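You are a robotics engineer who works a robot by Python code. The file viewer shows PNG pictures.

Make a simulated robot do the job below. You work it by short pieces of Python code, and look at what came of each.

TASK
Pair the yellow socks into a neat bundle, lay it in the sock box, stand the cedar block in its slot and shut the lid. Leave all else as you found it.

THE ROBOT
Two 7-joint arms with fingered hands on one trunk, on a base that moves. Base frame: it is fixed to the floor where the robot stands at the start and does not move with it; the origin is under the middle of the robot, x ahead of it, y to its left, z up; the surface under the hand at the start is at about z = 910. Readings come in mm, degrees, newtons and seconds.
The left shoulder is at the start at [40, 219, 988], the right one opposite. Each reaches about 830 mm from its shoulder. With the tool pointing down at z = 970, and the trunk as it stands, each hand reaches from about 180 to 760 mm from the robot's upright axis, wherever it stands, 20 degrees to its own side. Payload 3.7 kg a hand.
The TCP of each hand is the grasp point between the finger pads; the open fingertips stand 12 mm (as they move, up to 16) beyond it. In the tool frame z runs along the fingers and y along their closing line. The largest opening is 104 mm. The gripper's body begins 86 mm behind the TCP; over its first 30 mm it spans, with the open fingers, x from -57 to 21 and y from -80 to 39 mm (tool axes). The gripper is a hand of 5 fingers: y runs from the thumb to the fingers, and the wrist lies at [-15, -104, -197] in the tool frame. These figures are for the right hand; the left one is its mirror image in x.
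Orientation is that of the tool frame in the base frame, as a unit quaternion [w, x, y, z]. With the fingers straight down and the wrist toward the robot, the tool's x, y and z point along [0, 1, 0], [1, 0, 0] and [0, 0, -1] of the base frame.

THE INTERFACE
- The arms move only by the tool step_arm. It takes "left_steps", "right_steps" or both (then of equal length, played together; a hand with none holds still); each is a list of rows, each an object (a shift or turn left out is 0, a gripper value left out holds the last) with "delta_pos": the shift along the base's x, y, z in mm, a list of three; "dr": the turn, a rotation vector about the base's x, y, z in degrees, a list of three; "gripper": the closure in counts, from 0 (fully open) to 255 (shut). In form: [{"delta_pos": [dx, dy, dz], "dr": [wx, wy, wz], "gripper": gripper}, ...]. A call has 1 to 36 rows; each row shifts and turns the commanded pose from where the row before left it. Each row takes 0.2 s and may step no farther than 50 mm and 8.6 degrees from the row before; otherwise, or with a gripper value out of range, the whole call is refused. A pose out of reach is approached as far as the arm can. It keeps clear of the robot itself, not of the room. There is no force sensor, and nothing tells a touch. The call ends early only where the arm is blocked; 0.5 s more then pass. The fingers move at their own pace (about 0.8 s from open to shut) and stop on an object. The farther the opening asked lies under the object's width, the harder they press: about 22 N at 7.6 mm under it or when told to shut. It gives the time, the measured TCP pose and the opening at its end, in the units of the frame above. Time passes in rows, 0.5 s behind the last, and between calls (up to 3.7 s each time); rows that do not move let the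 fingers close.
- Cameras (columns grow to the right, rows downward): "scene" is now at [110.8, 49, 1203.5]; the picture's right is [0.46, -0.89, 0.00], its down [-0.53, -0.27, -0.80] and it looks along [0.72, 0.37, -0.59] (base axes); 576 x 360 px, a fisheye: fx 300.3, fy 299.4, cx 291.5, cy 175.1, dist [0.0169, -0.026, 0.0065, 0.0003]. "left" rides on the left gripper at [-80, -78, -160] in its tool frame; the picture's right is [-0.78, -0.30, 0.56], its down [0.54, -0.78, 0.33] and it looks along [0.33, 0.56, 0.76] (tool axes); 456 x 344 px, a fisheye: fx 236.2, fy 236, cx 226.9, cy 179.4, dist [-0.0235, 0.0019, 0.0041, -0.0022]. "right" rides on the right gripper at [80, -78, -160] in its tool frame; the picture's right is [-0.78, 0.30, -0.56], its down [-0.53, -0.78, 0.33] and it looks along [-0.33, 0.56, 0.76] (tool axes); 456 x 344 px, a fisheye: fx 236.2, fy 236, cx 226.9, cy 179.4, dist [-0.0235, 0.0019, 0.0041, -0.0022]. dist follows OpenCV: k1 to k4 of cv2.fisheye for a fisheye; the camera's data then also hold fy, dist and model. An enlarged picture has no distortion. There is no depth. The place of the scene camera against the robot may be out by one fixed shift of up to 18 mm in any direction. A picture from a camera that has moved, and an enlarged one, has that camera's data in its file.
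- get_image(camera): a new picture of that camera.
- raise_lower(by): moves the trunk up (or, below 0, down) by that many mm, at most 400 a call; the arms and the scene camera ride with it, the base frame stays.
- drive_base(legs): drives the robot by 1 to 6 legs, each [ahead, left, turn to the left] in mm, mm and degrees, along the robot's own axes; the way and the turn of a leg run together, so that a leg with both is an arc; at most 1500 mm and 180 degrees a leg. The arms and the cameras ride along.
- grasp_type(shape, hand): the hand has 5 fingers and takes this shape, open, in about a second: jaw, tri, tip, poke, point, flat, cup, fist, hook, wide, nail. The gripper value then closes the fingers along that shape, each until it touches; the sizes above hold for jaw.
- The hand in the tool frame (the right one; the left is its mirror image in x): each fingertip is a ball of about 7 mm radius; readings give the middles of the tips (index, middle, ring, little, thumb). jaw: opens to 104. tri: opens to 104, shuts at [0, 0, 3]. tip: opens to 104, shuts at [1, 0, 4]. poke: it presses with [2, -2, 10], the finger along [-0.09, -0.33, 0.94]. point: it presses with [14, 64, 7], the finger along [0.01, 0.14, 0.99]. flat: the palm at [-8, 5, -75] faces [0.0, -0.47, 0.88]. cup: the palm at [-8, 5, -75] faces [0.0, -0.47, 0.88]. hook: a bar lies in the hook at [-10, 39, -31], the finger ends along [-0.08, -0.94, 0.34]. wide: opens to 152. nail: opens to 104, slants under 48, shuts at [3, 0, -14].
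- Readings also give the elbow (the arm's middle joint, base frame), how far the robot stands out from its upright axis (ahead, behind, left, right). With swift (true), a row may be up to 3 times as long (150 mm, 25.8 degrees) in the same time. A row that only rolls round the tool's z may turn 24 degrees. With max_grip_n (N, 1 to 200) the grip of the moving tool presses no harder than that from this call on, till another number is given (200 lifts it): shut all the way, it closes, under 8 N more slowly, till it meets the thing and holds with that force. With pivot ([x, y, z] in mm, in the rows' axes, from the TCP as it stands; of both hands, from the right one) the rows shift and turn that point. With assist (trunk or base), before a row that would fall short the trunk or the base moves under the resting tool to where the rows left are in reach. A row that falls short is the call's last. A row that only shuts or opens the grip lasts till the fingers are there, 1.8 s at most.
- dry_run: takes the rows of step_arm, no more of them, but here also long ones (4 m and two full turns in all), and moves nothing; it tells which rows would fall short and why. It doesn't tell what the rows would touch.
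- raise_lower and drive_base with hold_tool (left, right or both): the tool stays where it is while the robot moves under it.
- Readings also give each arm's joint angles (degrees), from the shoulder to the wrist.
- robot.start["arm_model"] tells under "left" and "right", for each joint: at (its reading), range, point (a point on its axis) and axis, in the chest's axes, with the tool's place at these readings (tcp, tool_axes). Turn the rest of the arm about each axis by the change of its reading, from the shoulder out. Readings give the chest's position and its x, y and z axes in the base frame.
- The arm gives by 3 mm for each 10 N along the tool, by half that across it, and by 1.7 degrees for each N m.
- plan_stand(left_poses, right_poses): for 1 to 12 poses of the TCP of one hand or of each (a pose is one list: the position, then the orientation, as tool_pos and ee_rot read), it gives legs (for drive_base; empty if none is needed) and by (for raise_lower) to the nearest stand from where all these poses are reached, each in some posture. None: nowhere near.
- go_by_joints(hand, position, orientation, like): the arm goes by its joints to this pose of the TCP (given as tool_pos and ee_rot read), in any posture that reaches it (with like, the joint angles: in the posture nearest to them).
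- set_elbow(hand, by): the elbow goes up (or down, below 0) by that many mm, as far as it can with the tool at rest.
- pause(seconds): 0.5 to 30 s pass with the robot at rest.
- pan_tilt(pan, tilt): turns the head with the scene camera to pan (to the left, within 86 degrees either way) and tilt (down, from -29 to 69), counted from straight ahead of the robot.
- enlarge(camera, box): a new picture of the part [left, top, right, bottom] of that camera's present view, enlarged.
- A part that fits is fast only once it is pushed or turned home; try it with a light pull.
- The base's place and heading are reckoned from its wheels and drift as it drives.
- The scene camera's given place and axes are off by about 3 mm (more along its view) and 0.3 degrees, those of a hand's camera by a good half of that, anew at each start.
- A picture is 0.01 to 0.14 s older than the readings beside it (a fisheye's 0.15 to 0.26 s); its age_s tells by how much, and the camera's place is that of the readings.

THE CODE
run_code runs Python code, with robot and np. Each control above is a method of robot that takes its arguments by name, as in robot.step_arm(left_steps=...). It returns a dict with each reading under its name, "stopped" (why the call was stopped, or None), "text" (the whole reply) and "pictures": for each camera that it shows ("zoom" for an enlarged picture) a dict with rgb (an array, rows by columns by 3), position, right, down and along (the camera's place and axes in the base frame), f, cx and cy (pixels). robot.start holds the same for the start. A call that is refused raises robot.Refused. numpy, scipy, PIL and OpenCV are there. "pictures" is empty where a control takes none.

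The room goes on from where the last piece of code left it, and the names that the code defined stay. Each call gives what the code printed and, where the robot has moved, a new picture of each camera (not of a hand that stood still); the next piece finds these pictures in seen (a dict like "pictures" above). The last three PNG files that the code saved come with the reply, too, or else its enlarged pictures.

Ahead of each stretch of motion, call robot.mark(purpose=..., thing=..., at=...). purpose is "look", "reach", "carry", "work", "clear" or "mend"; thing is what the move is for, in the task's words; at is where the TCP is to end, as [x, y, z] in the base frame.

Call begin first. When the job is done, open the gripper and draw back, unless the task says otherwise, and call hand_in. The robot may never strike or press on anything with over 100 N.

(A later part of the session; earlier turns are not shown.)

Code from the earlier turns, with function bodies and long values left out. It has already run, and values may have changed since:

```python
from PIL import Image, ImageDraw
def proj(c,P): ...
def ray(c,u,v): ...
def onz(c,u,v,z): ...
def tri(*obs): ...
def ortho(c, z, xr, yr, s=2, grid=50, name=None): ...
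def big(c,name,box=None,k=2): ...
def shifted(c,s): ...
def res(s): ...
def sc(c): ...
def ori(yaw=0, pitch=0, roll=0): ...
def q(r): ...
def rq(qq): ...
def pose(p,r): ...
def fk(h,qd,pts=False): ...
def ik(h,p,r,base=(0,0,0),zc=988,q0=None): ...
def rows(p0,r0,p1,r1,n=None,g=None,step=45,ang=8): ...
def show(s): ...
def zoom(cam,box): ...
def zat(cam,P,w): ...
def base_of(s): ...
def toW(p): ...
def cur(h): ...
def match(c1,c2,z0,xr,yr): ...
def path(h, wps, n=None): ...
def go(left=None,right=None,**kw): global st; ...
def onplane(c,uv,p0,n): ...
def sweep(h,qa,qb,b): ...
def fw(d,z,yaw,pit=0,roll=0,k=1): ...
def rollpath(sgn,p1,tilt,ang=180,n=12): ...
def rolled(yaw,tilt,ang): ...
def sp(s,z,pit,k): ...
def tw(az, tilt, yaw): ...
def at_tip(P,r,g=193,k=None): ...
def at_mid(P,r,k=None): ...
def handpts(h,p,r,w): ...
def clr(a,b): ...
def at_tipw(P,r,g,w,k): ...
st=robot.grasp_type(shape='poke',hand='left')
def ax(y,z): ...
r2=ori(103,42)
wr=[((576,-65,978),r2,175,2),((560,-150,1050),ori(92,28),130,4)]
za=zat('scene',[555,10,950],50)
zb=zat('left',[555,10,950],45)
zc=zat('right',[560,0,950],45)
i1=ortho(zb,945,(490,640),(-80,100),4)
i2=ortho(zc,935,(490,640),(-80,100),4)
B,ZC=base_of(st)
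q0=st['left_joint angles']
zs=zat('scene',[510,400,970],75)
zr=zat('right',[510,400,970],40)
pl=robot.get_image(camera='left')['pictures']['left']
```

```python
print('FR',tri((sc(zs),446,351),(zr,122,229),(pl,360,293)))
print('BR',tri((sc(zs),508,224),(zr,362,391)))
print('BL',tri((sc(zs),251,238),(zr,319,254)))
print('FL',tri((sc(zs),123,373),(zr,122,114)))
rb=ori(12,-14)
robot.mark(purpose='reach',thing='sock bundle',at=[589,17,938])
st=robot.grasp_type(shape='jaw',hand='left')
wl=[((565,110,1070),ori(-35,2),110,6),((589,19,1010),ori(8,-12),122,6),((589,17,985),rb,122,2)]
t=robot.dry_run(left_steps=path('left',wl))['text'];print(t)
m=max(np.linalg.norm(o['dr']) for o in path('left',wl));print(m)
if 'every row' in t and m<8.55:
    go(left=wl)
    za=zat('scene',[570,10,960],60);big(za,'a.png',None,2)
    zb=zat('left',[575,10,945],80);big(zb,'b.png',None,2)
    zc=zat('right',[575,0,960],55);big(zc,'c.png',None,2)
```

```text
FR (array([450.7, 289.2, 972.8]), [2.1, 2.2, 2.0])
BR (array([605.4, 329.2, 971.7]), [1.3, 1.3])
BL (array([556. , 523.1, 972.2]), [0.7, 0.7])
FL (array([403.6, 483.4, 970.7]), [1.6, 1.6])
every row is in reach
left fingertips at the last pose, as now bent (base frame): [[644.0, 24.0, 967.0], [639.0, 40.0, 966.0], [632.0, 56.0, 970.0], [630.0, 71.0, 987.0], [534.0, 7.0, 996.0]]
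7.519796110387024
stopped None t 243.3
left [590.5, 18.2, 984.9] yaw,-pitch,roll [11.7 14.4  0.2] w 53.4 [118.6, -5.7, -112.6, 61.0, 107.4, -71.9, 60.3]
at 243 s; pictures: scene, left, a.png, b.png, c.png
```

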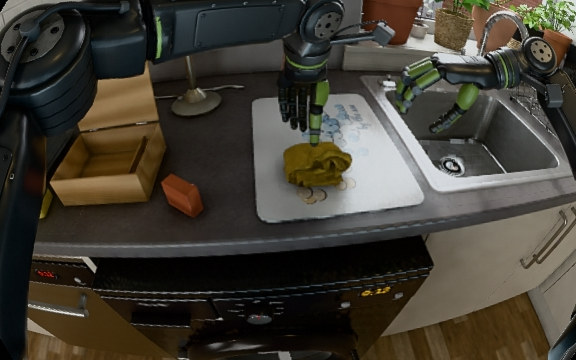

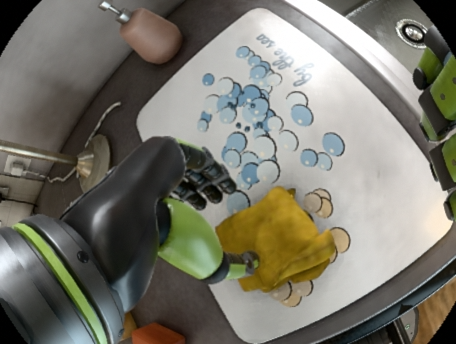

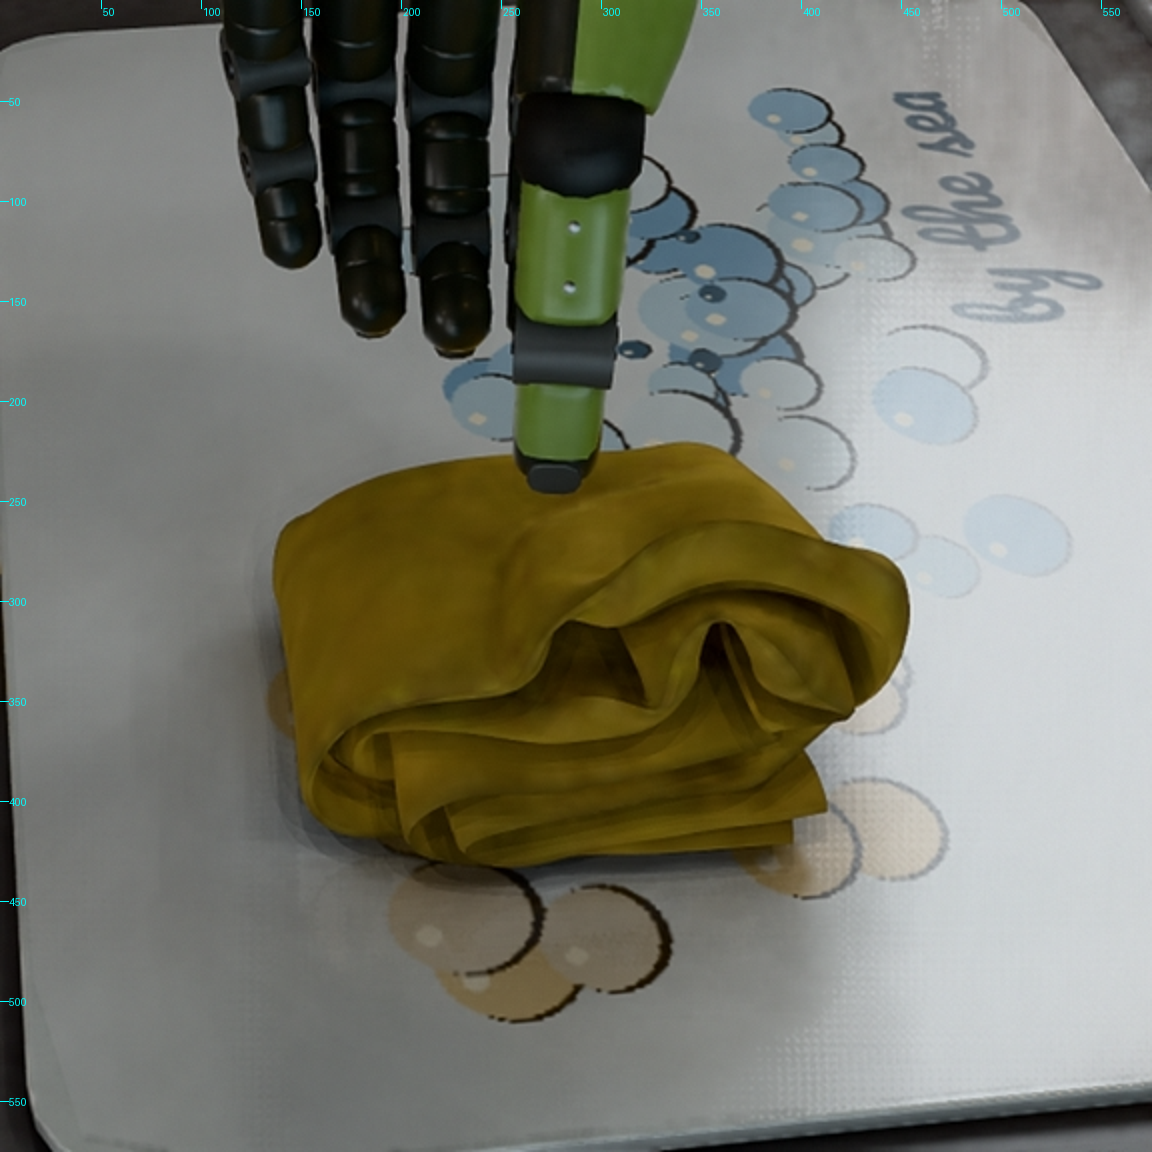

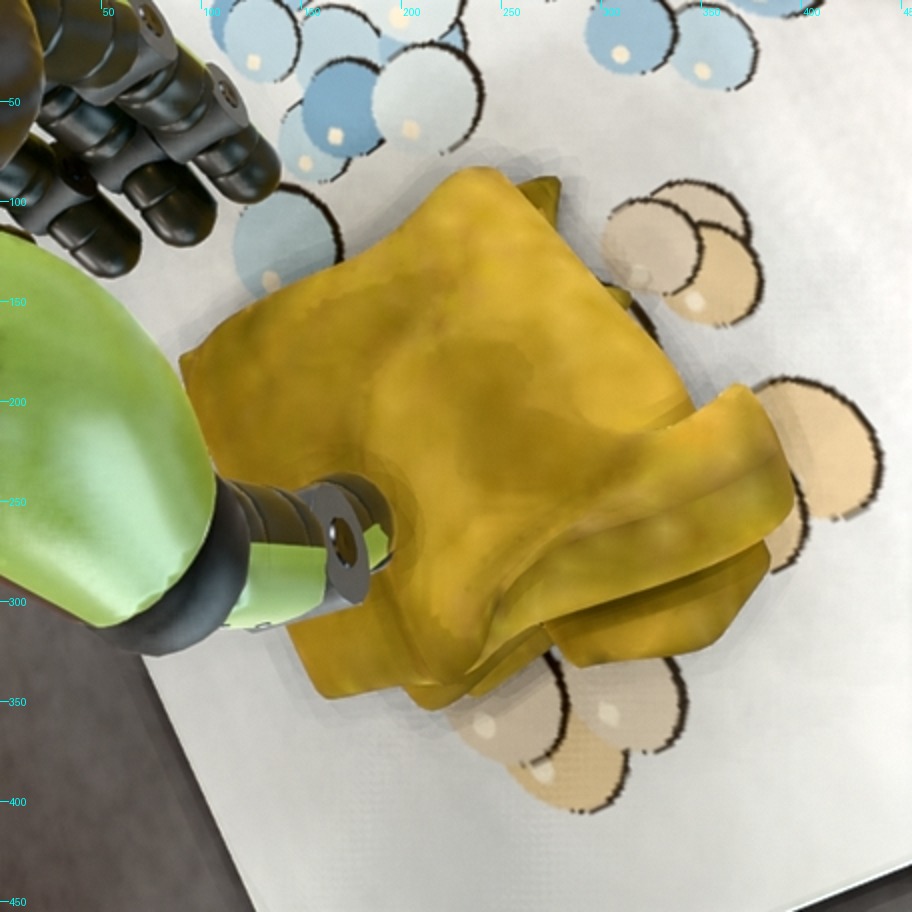

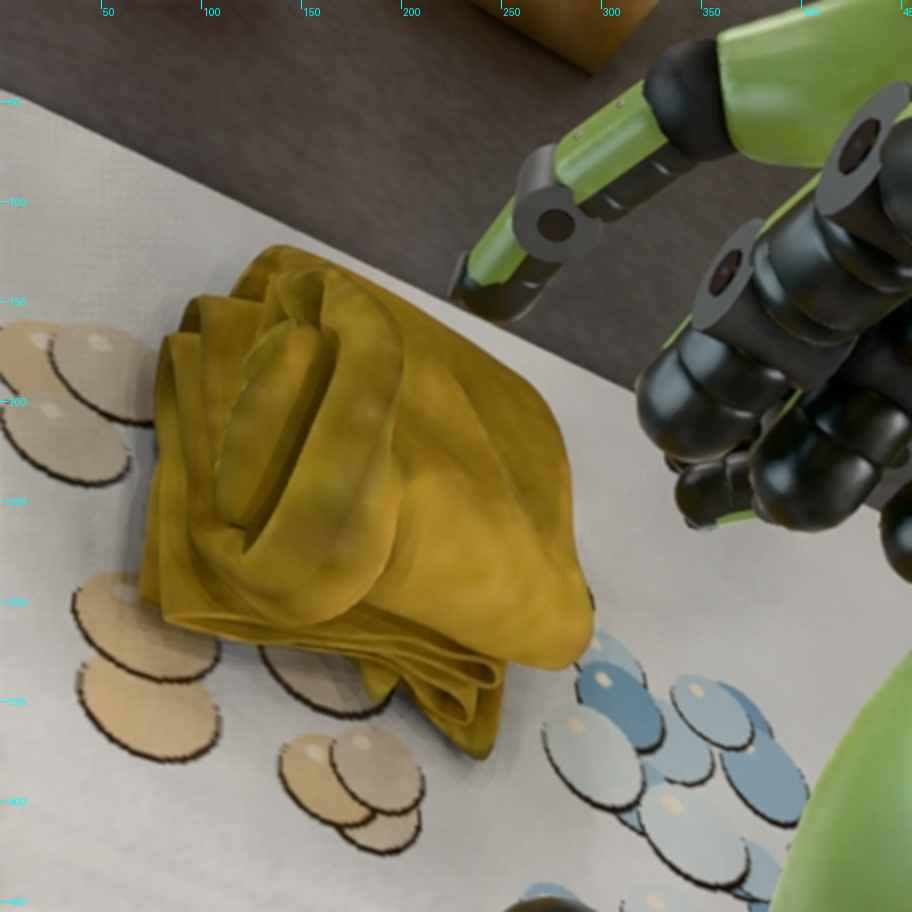

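```python
u=np.array([np.cos(np.radians(12)),np.sin(np.radians(12)),0]);P0=np.array([588,13,938.])
wl=[(P0+[0,0,20],rb,122,1),(P0,rb,122,2),(P0-8*u+[0,0,-1.5],rb,165,1),(P0-15*u+[0,0,-3],rb,205,1),(P0-21*u+[0,0,-2],rb,255,1),(P0-22*u+[0,0,0],rb,255,2)]
robot.mark(purpose='reach',thing='sock bundle',at=wl[-1][0].round().tolist())
go(left=wl);print(st['left_fingertips'])
za=zat('scene',[565,10,950],55);big(za,'a.png',None,2)
zb=zat('left',[565,10,945],80);big(zb,'b.png',None,2)
zc=zat('right',[565,0,950],50);big(zc,'c.png',None,2)
```

```text
stopped None t 245.3
left [565.3, 7.7, 938.8] yaw,-pitch,roll [12.1 13.8 -0.4] w 9.8 [107.9, -1.0, -100.5, 72.2, 88.4, -77.3, 71.9]
[[-6.1, 10.2, 4.8], [11.0, 9.5, 4.9], [27.6, 9.3, 0.9], [42.2, 10.3, -12.5], [-0.4, -20.4, 4.1]]
at 246 s; pictures: scene, left, a.png, b.png, c.png
```

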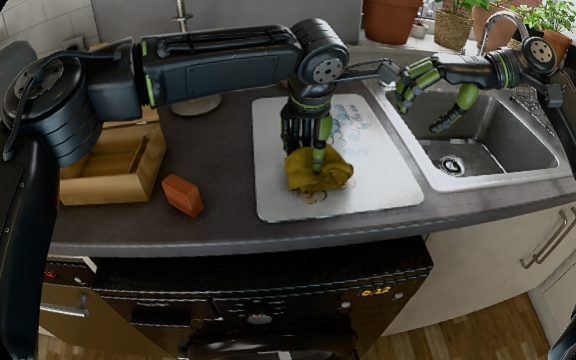

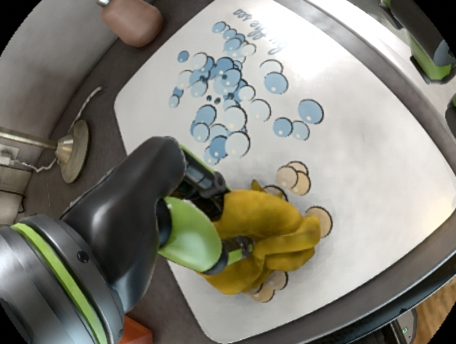

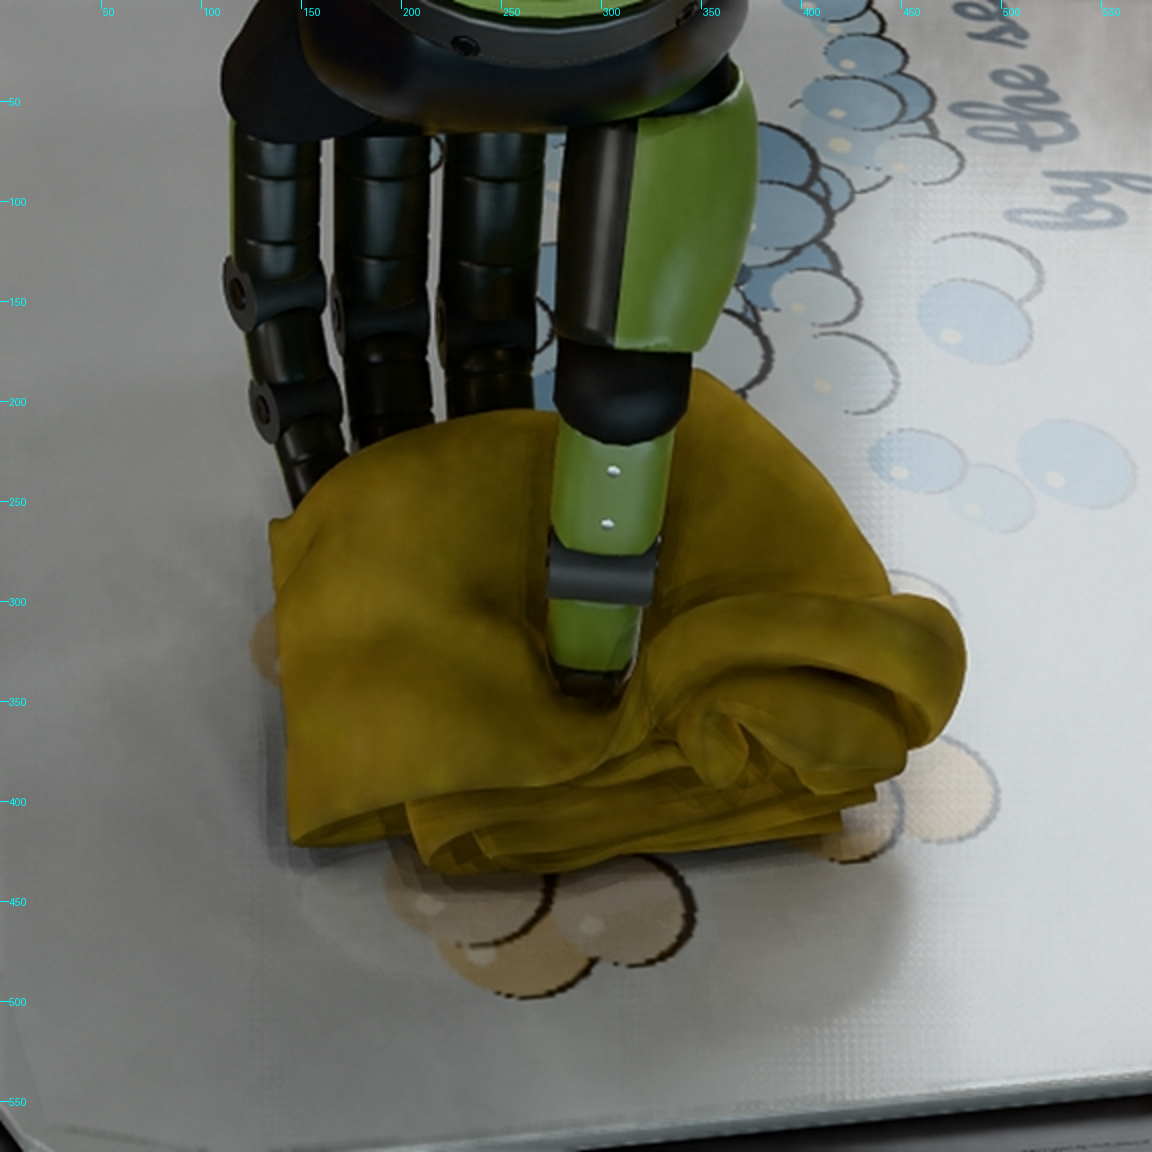

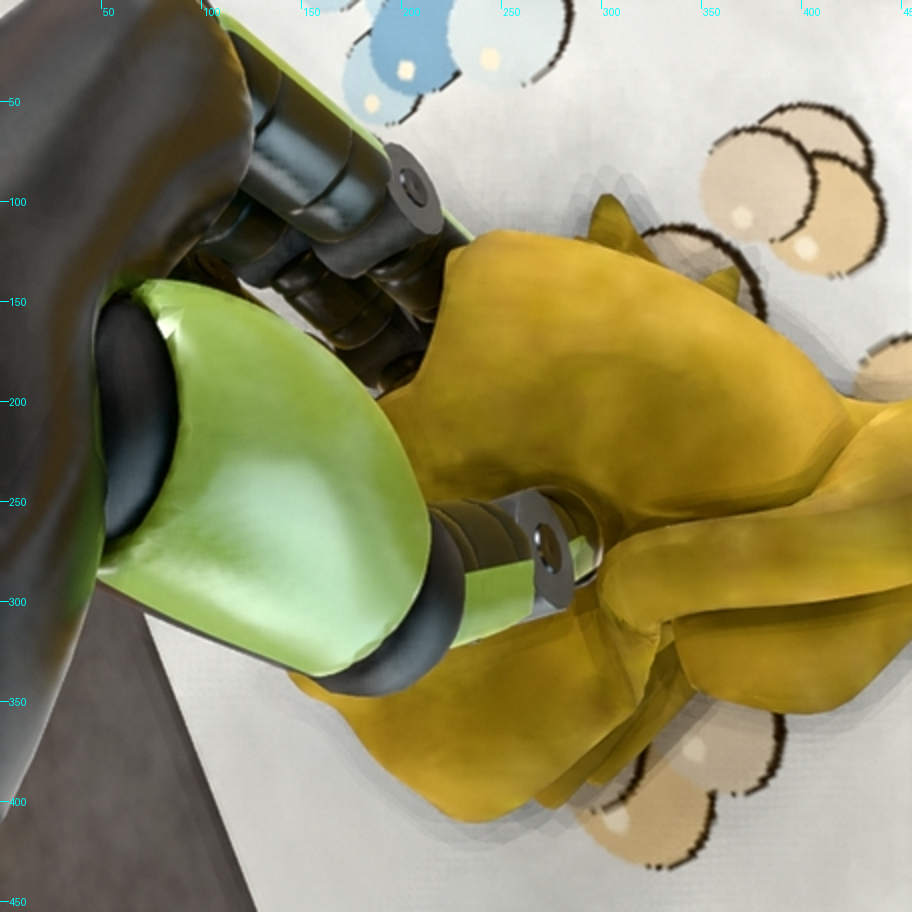

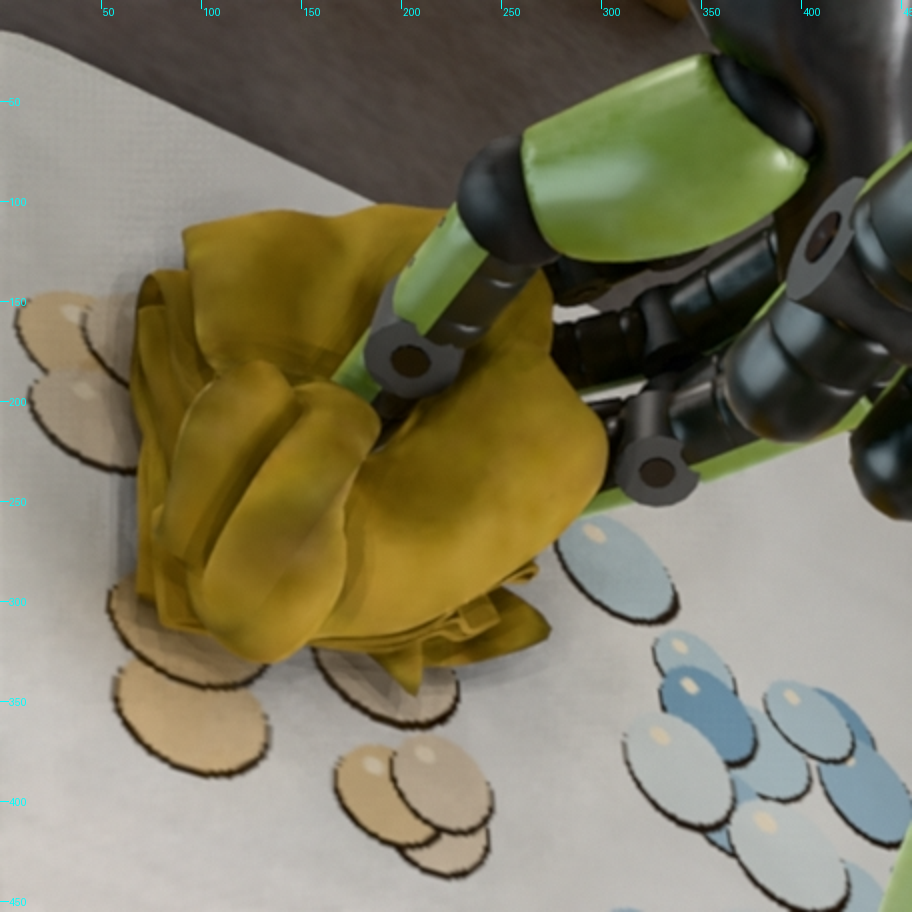

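```python
p,r=cur('left')
robot.mark(purpose='carry',thing='sock bundle',at=[505,420,940])
go(left=[(p+[0,0,12],rb,255,2),(p+[-2,4,60],rb,255,3)]);print(st['left_fingertips'])
za=zat('scene',[560,10,975],60);big(za,'a.png',None,2)
zb=zat('left',[560,10,985],90);big(zb,'b.png',None,2)
zc=zat('right',[560,0,975],55);big(zc,'c.png',None,2)
```

```text
stopped None t 247.9
left [563.8, 11.8, 997.9] yaw,-pitch,roll [12.3 13.8  0.3] w 0.3 [112.4, -1.1, -96.1, 68.8, 91.7, -83.2, 67.6]
[[-7.5, 1.6, 4.3], [10.1, 4.4, 5.3], [27.8, 1.2, 0.3], [41.7, 1.6, -12.3], [-1.1, -18.7, 4.4]]
at 248 s; pictures: scene, left, a.png, b.png, c.png
```

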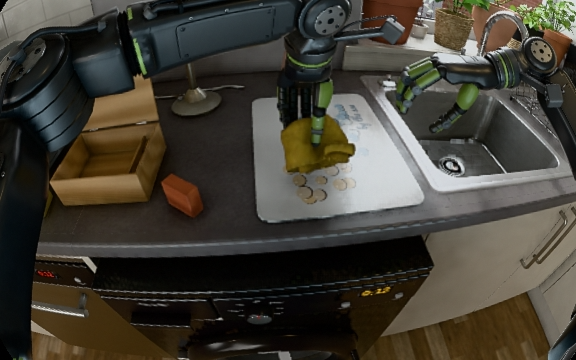

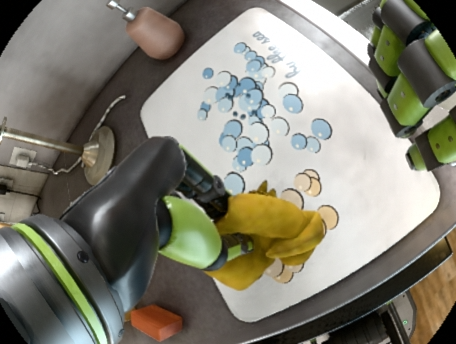

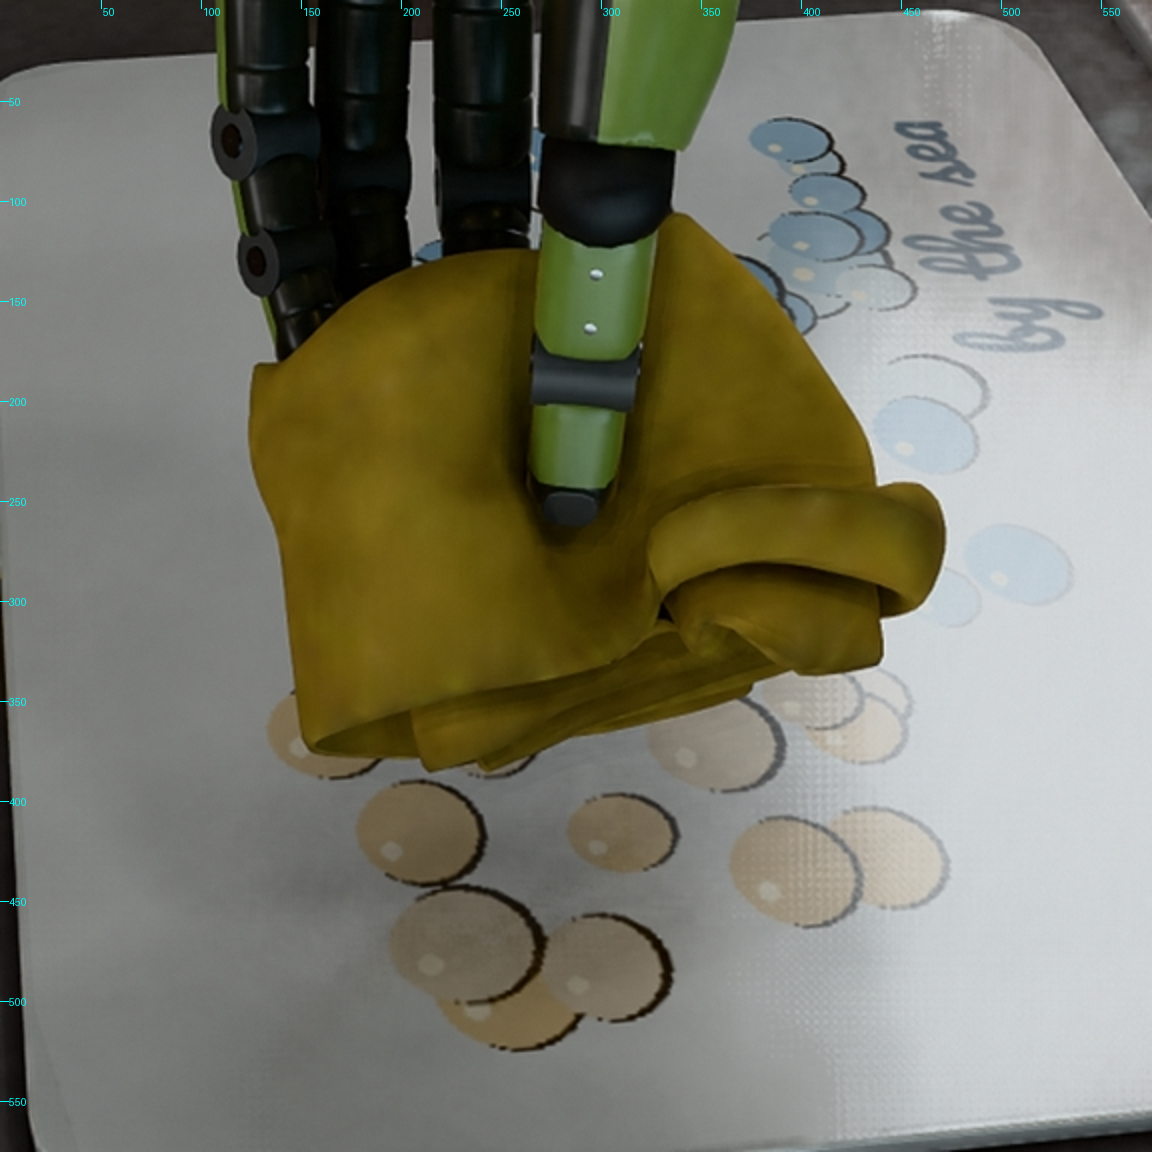

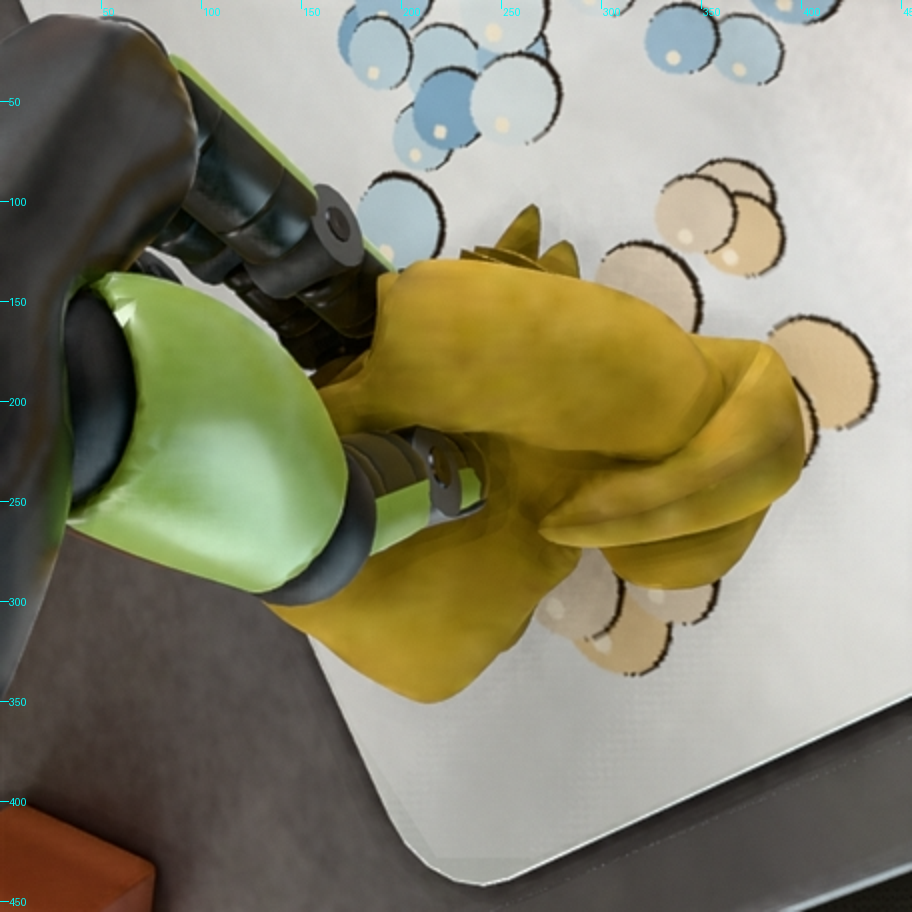

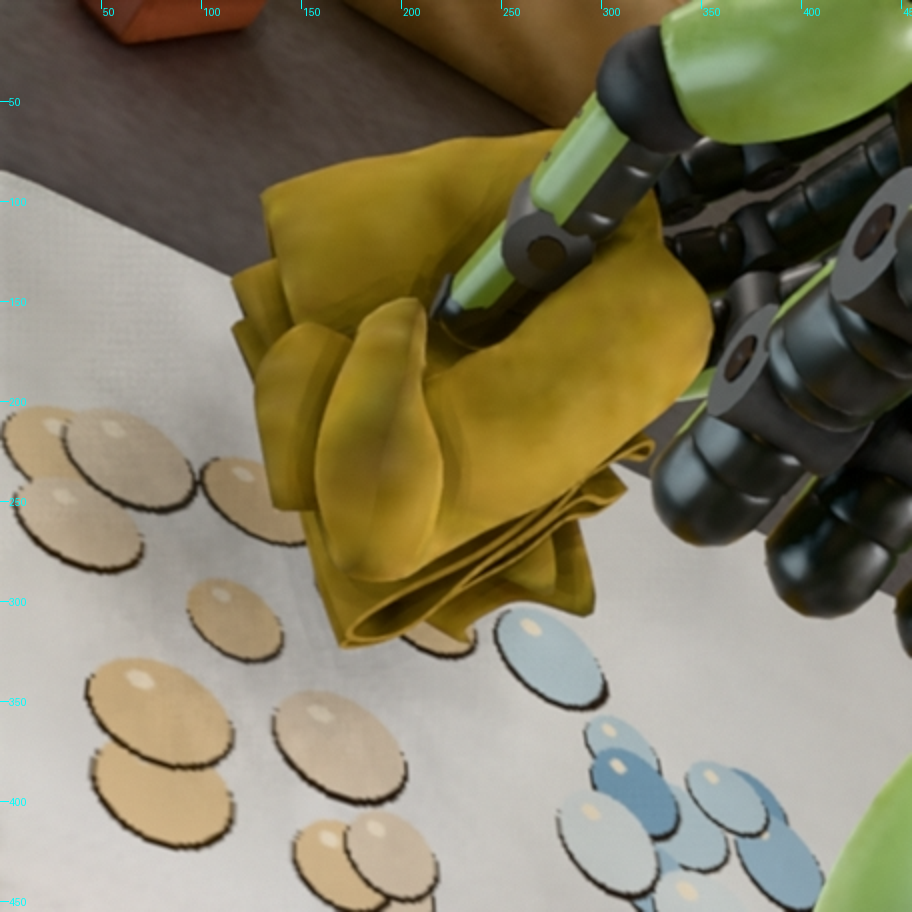

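```python
rb2=ori(14,-13)
wl=[((552,80,1040),rb,255,3),((515,270,1058),rb2,255,5),((497,390,1052),rb2,255,4),((494,419,1035),rb2,255,2)]
t=robot.dry_run(left_steps=path('left',wl))['text'];print(t)
if 'every row' in t:
    robot.mark(purpose='carry',thing='sock bundle',at=[503,422,942])
    go(left=wl);print(st['left_elbow'])
    za=zat('scene',[500,410,990],75);big(za,'a.png',None,2)
    pl=robot.get_image(camera='left')['pictures']['left'];big(pl,'b.png',None,2.5)
    zc=zat('right',[500,420,1000],40);big(zc,'c.png',None,2)
```

```text
every row is in reach
left fingertips at the last pose, as now bent (base frame): [[496.0, 413.0, 1030.0], [493.0, 430.0, 1027.0], [487.0, 447.0, 1034.0], [488.0, 461.0, 1045.0], [475.0, 414.0, 1035.0]]
stopped None t 252.1
left [493.1, 417.9, 1033.4] yaw,-pitch,roll [13.9 13.5 -0.1] w 0.3 [114.9, 51.5, -96.0, 79.9, 92.0, -85.1, 27.7]
[157.9, 472.8, 1166.2]
at 252 s; pictures: scene, left, a.png, b.png, c.png
```

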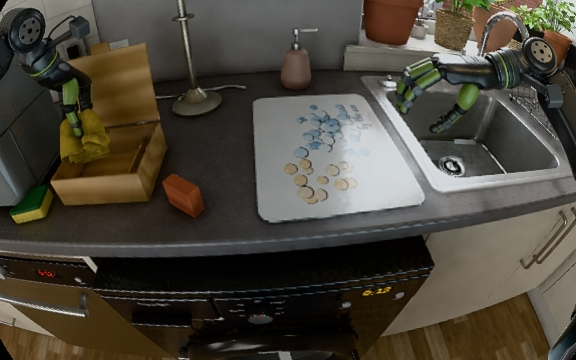

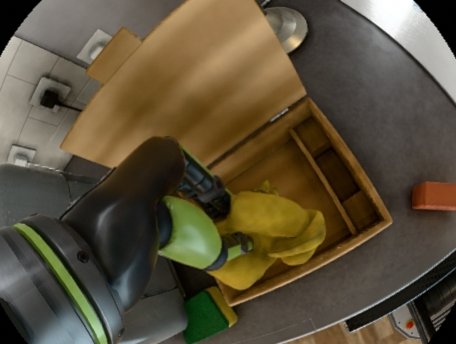

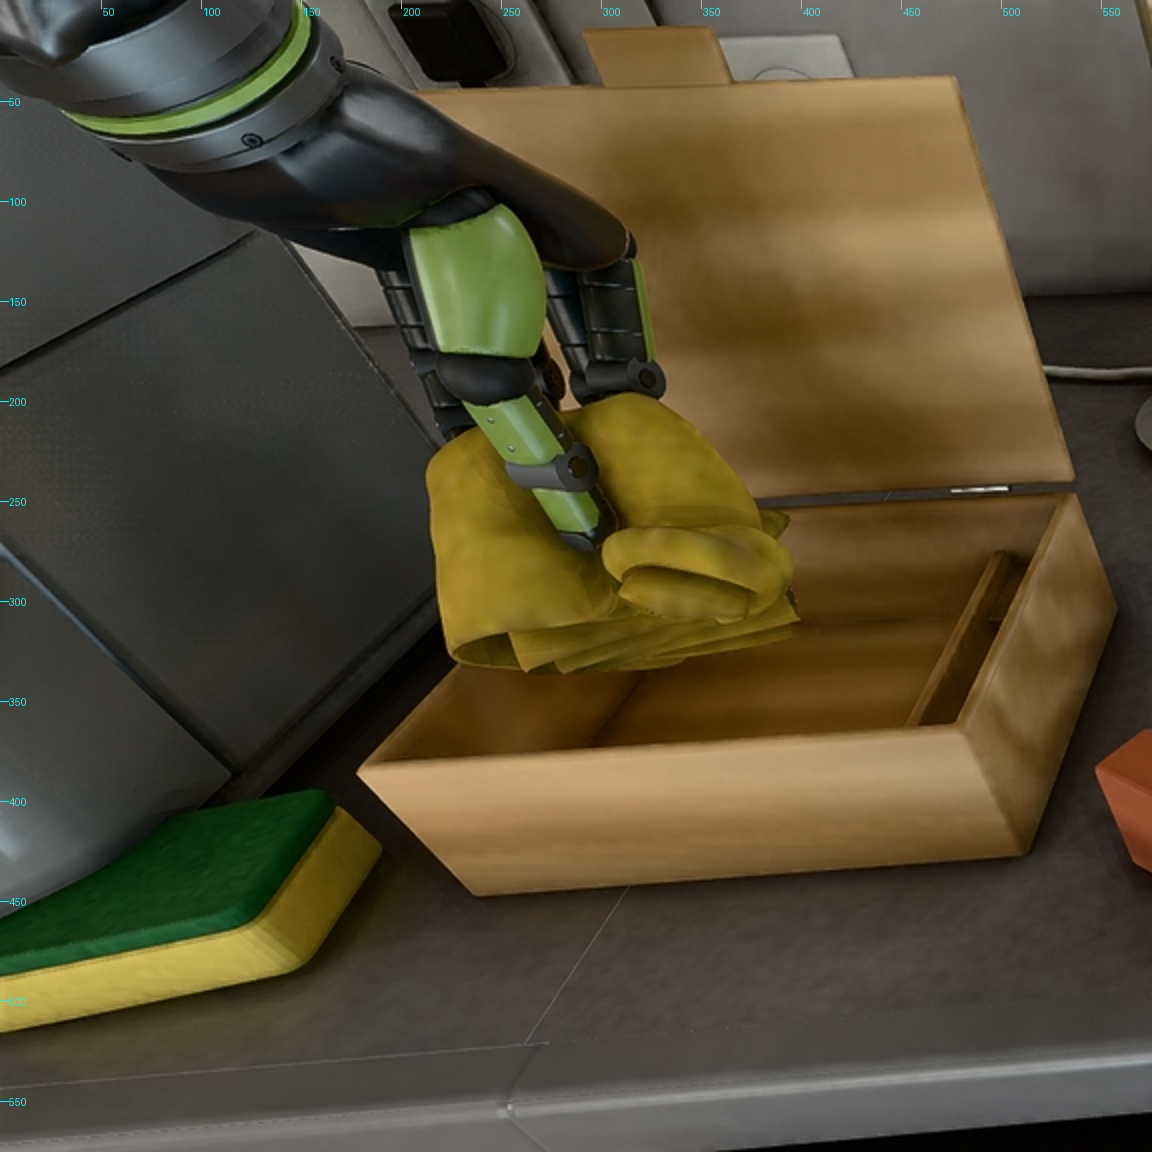

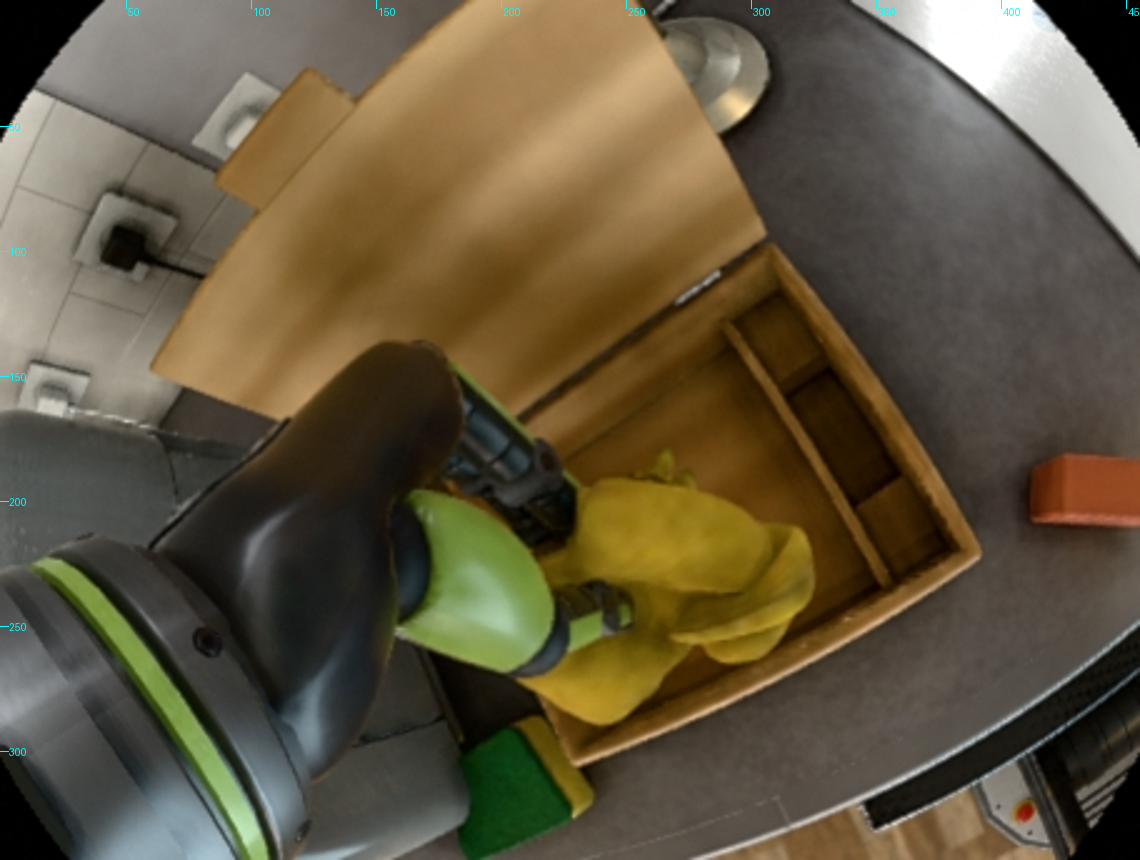

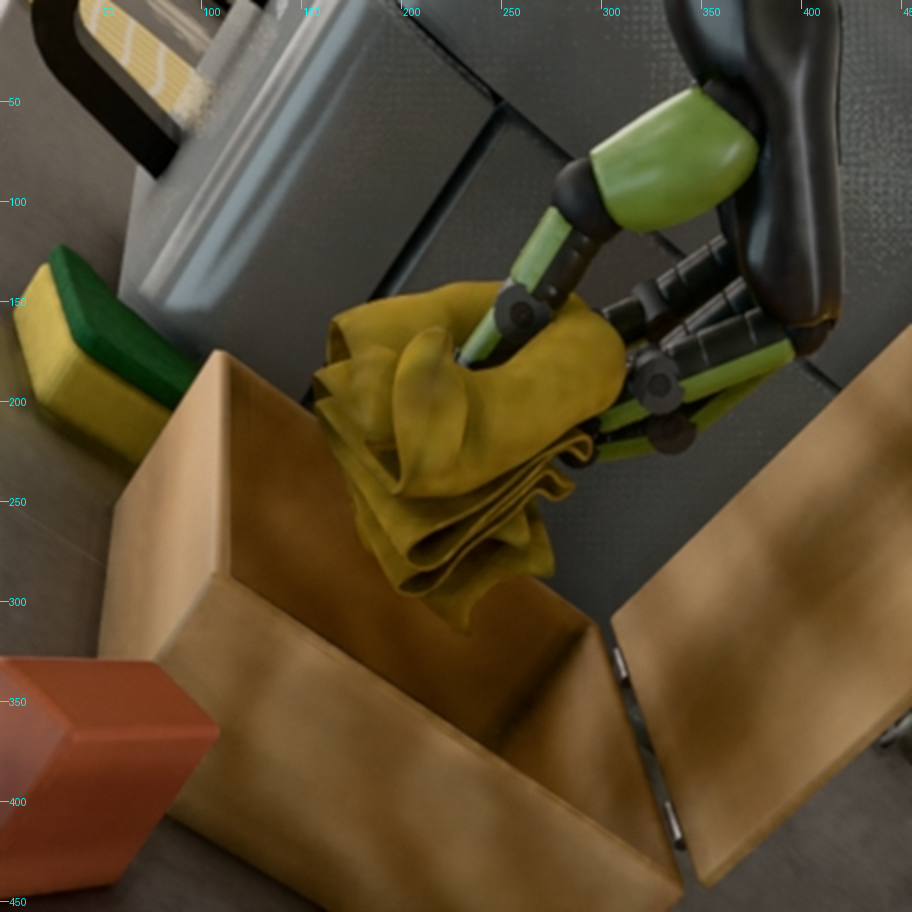

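```python
zl=zat('left',[520,340,950],90);big(zl,'b.png',None,2)
print('FR',tri((sc(za),480,364),(pl,392,221)),'BR',tri((sc(za),537,247),(pl,309,97)),'FL',tri((sc(za),179,386),(pl,230,306)))
print('toe',tri((zc,233,315),(pl,277,193)),tri((zc,275,287),(pl,267,180)))
print('near fold',tri((sc(za),226,328),(pl,241,289)))
ortho(pl,975,(380,640),(260,540),3.5,name='a.png');
```

```text
FR (array([453. , 287.6, 976. ]), [2.8, 2.8]) BR (array([601.9, 324.5, 977.1]), [2.2, 2.2]) FL (array([403.7, 477.8, 973. ]), [2.2, 2.2])
toe (array([517.1, 390.2, 974.6]), [0.2, 0.2]) (array([ 526.7,  388.7, 1004.3]), [0.1, 0.1])
near fold (array([ 430. ,  441.7, 1006.4]), [3.1, 3.1])
at 252 s; pictures: b.png, a.png
```

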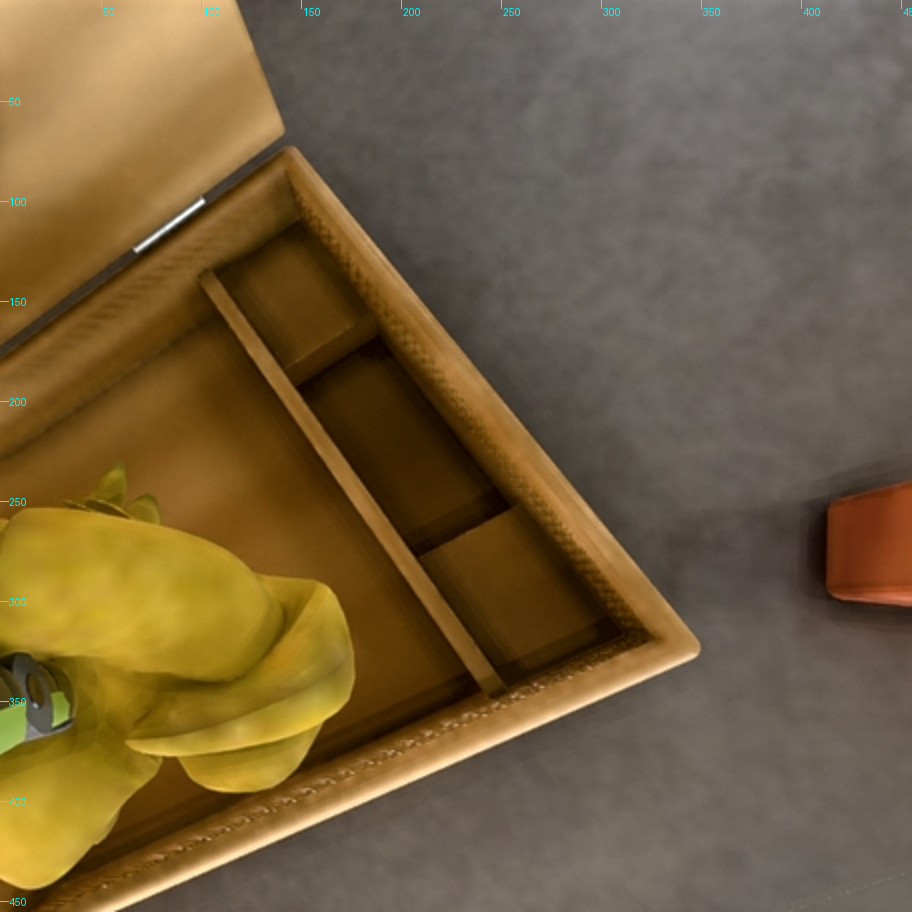

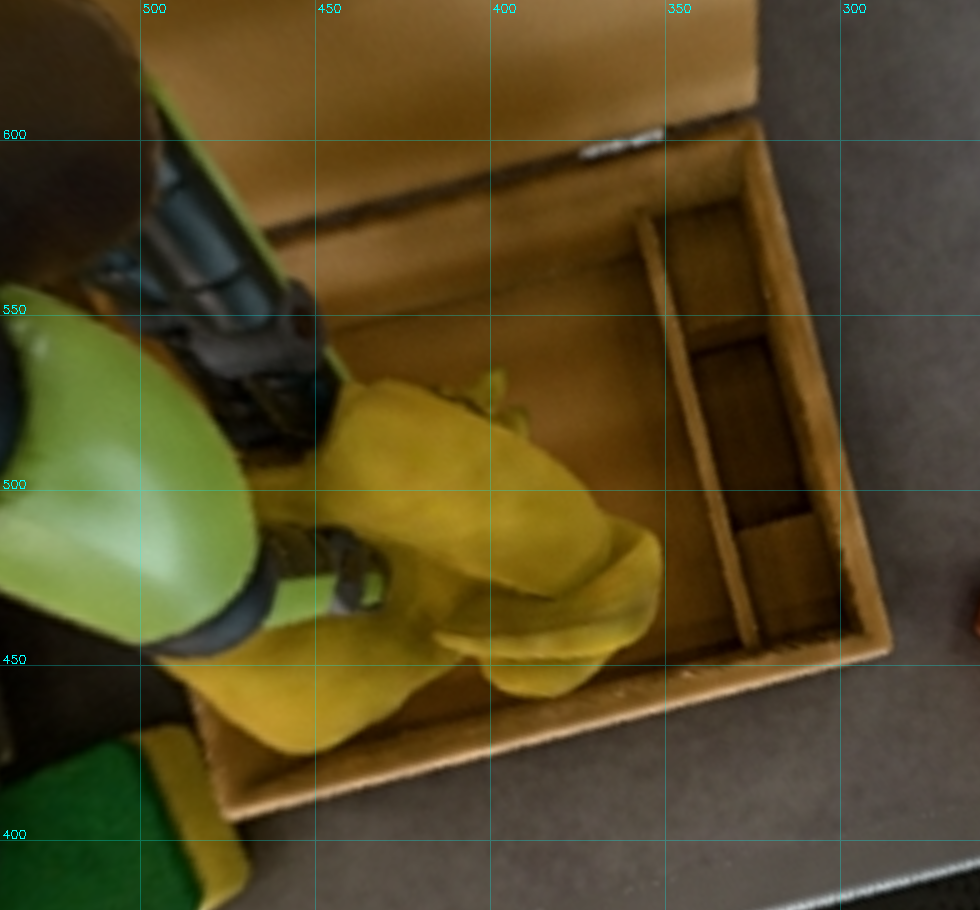

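```python
wl=[((497,408,1000),rb2,255,2),((497,408,980),rb2,255,1),((501,417,960),rb2,255,2),((505,425,943),rb2,255,2)]
robot.mark(purpose='carry',thing='sock bundle',at=[505,425,943])
go(left=wl)
za=zat('scene',[500,410,970],65);big(za,'a.png',None,2)
zl=zat('left',[500,410,940],110);big(zl,'b.png',None,2)
```

```text
stopped None t 253.9
left [505.2, 427.2, 944.0] yaw,-pitch,roll [13.7 12.6 -0.1] w 0.3 [106.3, 54.3, -99.2, 84.0, 87.2, -73.5, 29.8]
at 254 s; pictures: scene, left, a.png, b.png
```

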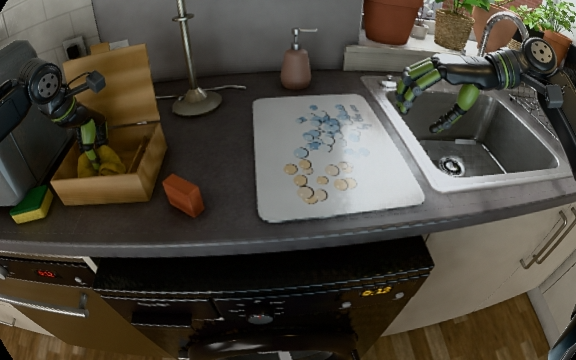

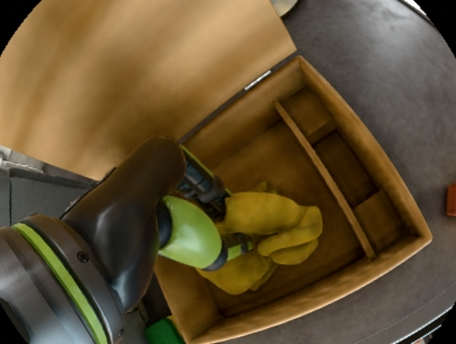

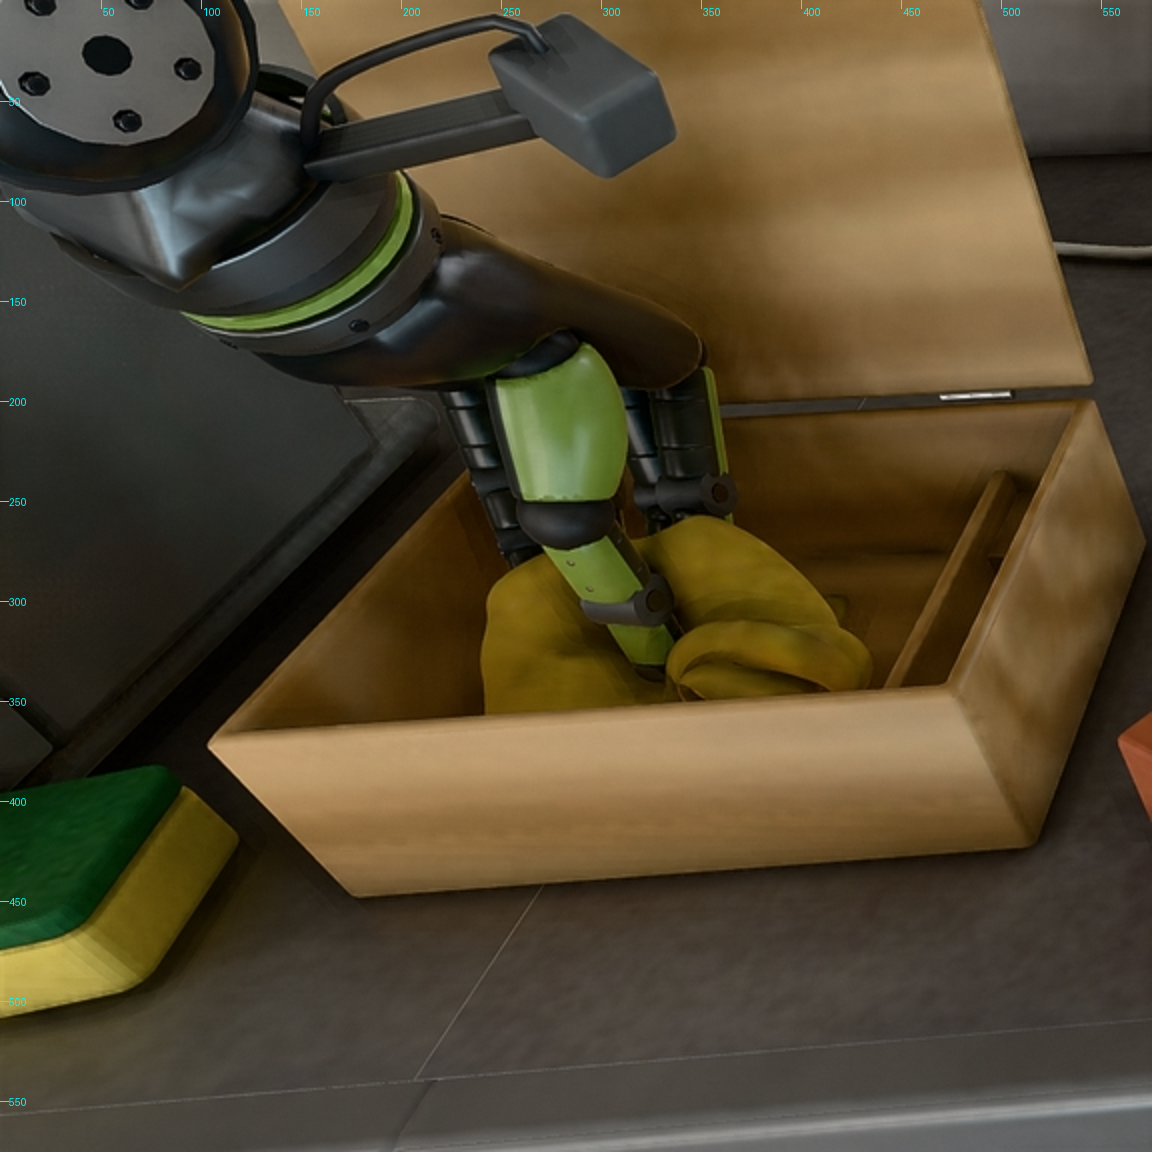

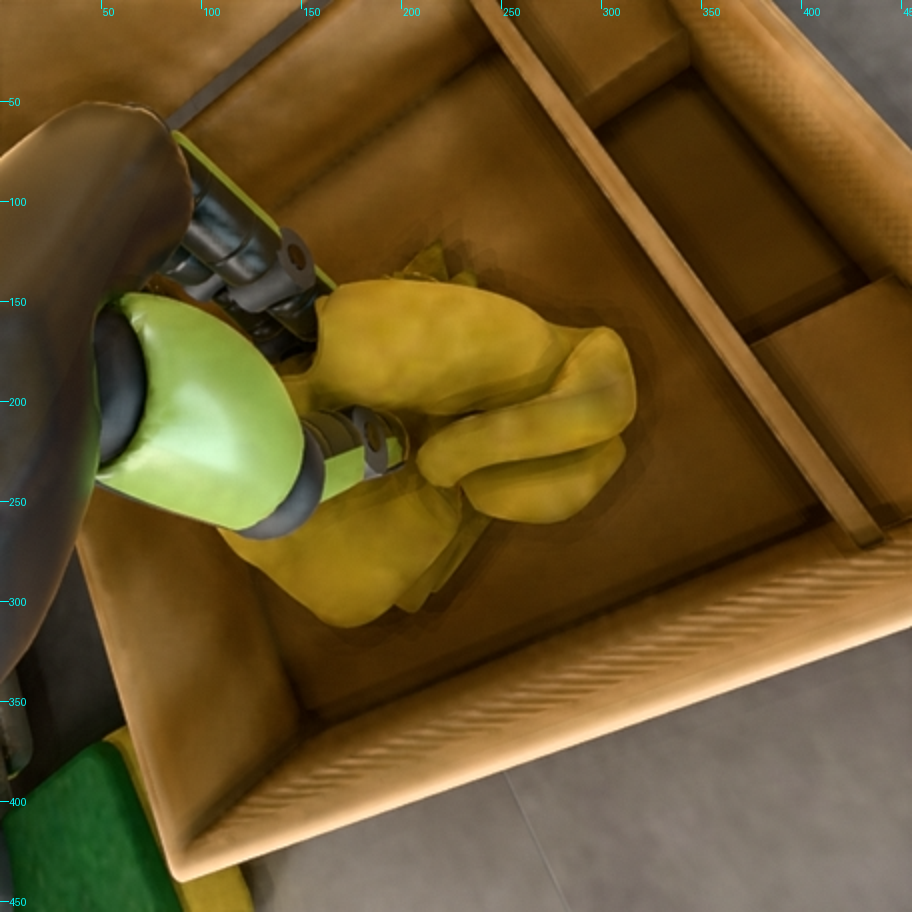

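```python
p,r=cur('left');u=np.array([np.cos(np.radians(14)),np.sin(np.radians(14)),0]);rb3=ori(14,-7)
wl=[(p+4*u,ori(14,-10),200,1),(p+10*u+[0,0,1],rb3,155,2),(p+11*u+[0,0,30],rb3,155,3)]
robot.mark(purpose='clear',thing='sock bundle',at=wl[-1][0].round().tolist())
go(left=wl)
za=zat('scene',[500,410,970],65);big(za,'a.png',None,2)
zl=zat('left',[505,415,945],100);big(zl,'b.png',None,2)
```

```text
stopped None t 255.7
left [516.0, 428.6, 974.2] yaw,-pitch,roll [14.1  7.1 -0. ] w 39.2 [108.1, 55.1, -97.2, 85.6, 84.4, -72.6, 31.5]
at 256 s; pictures: scene, left, a.png, b.png
```

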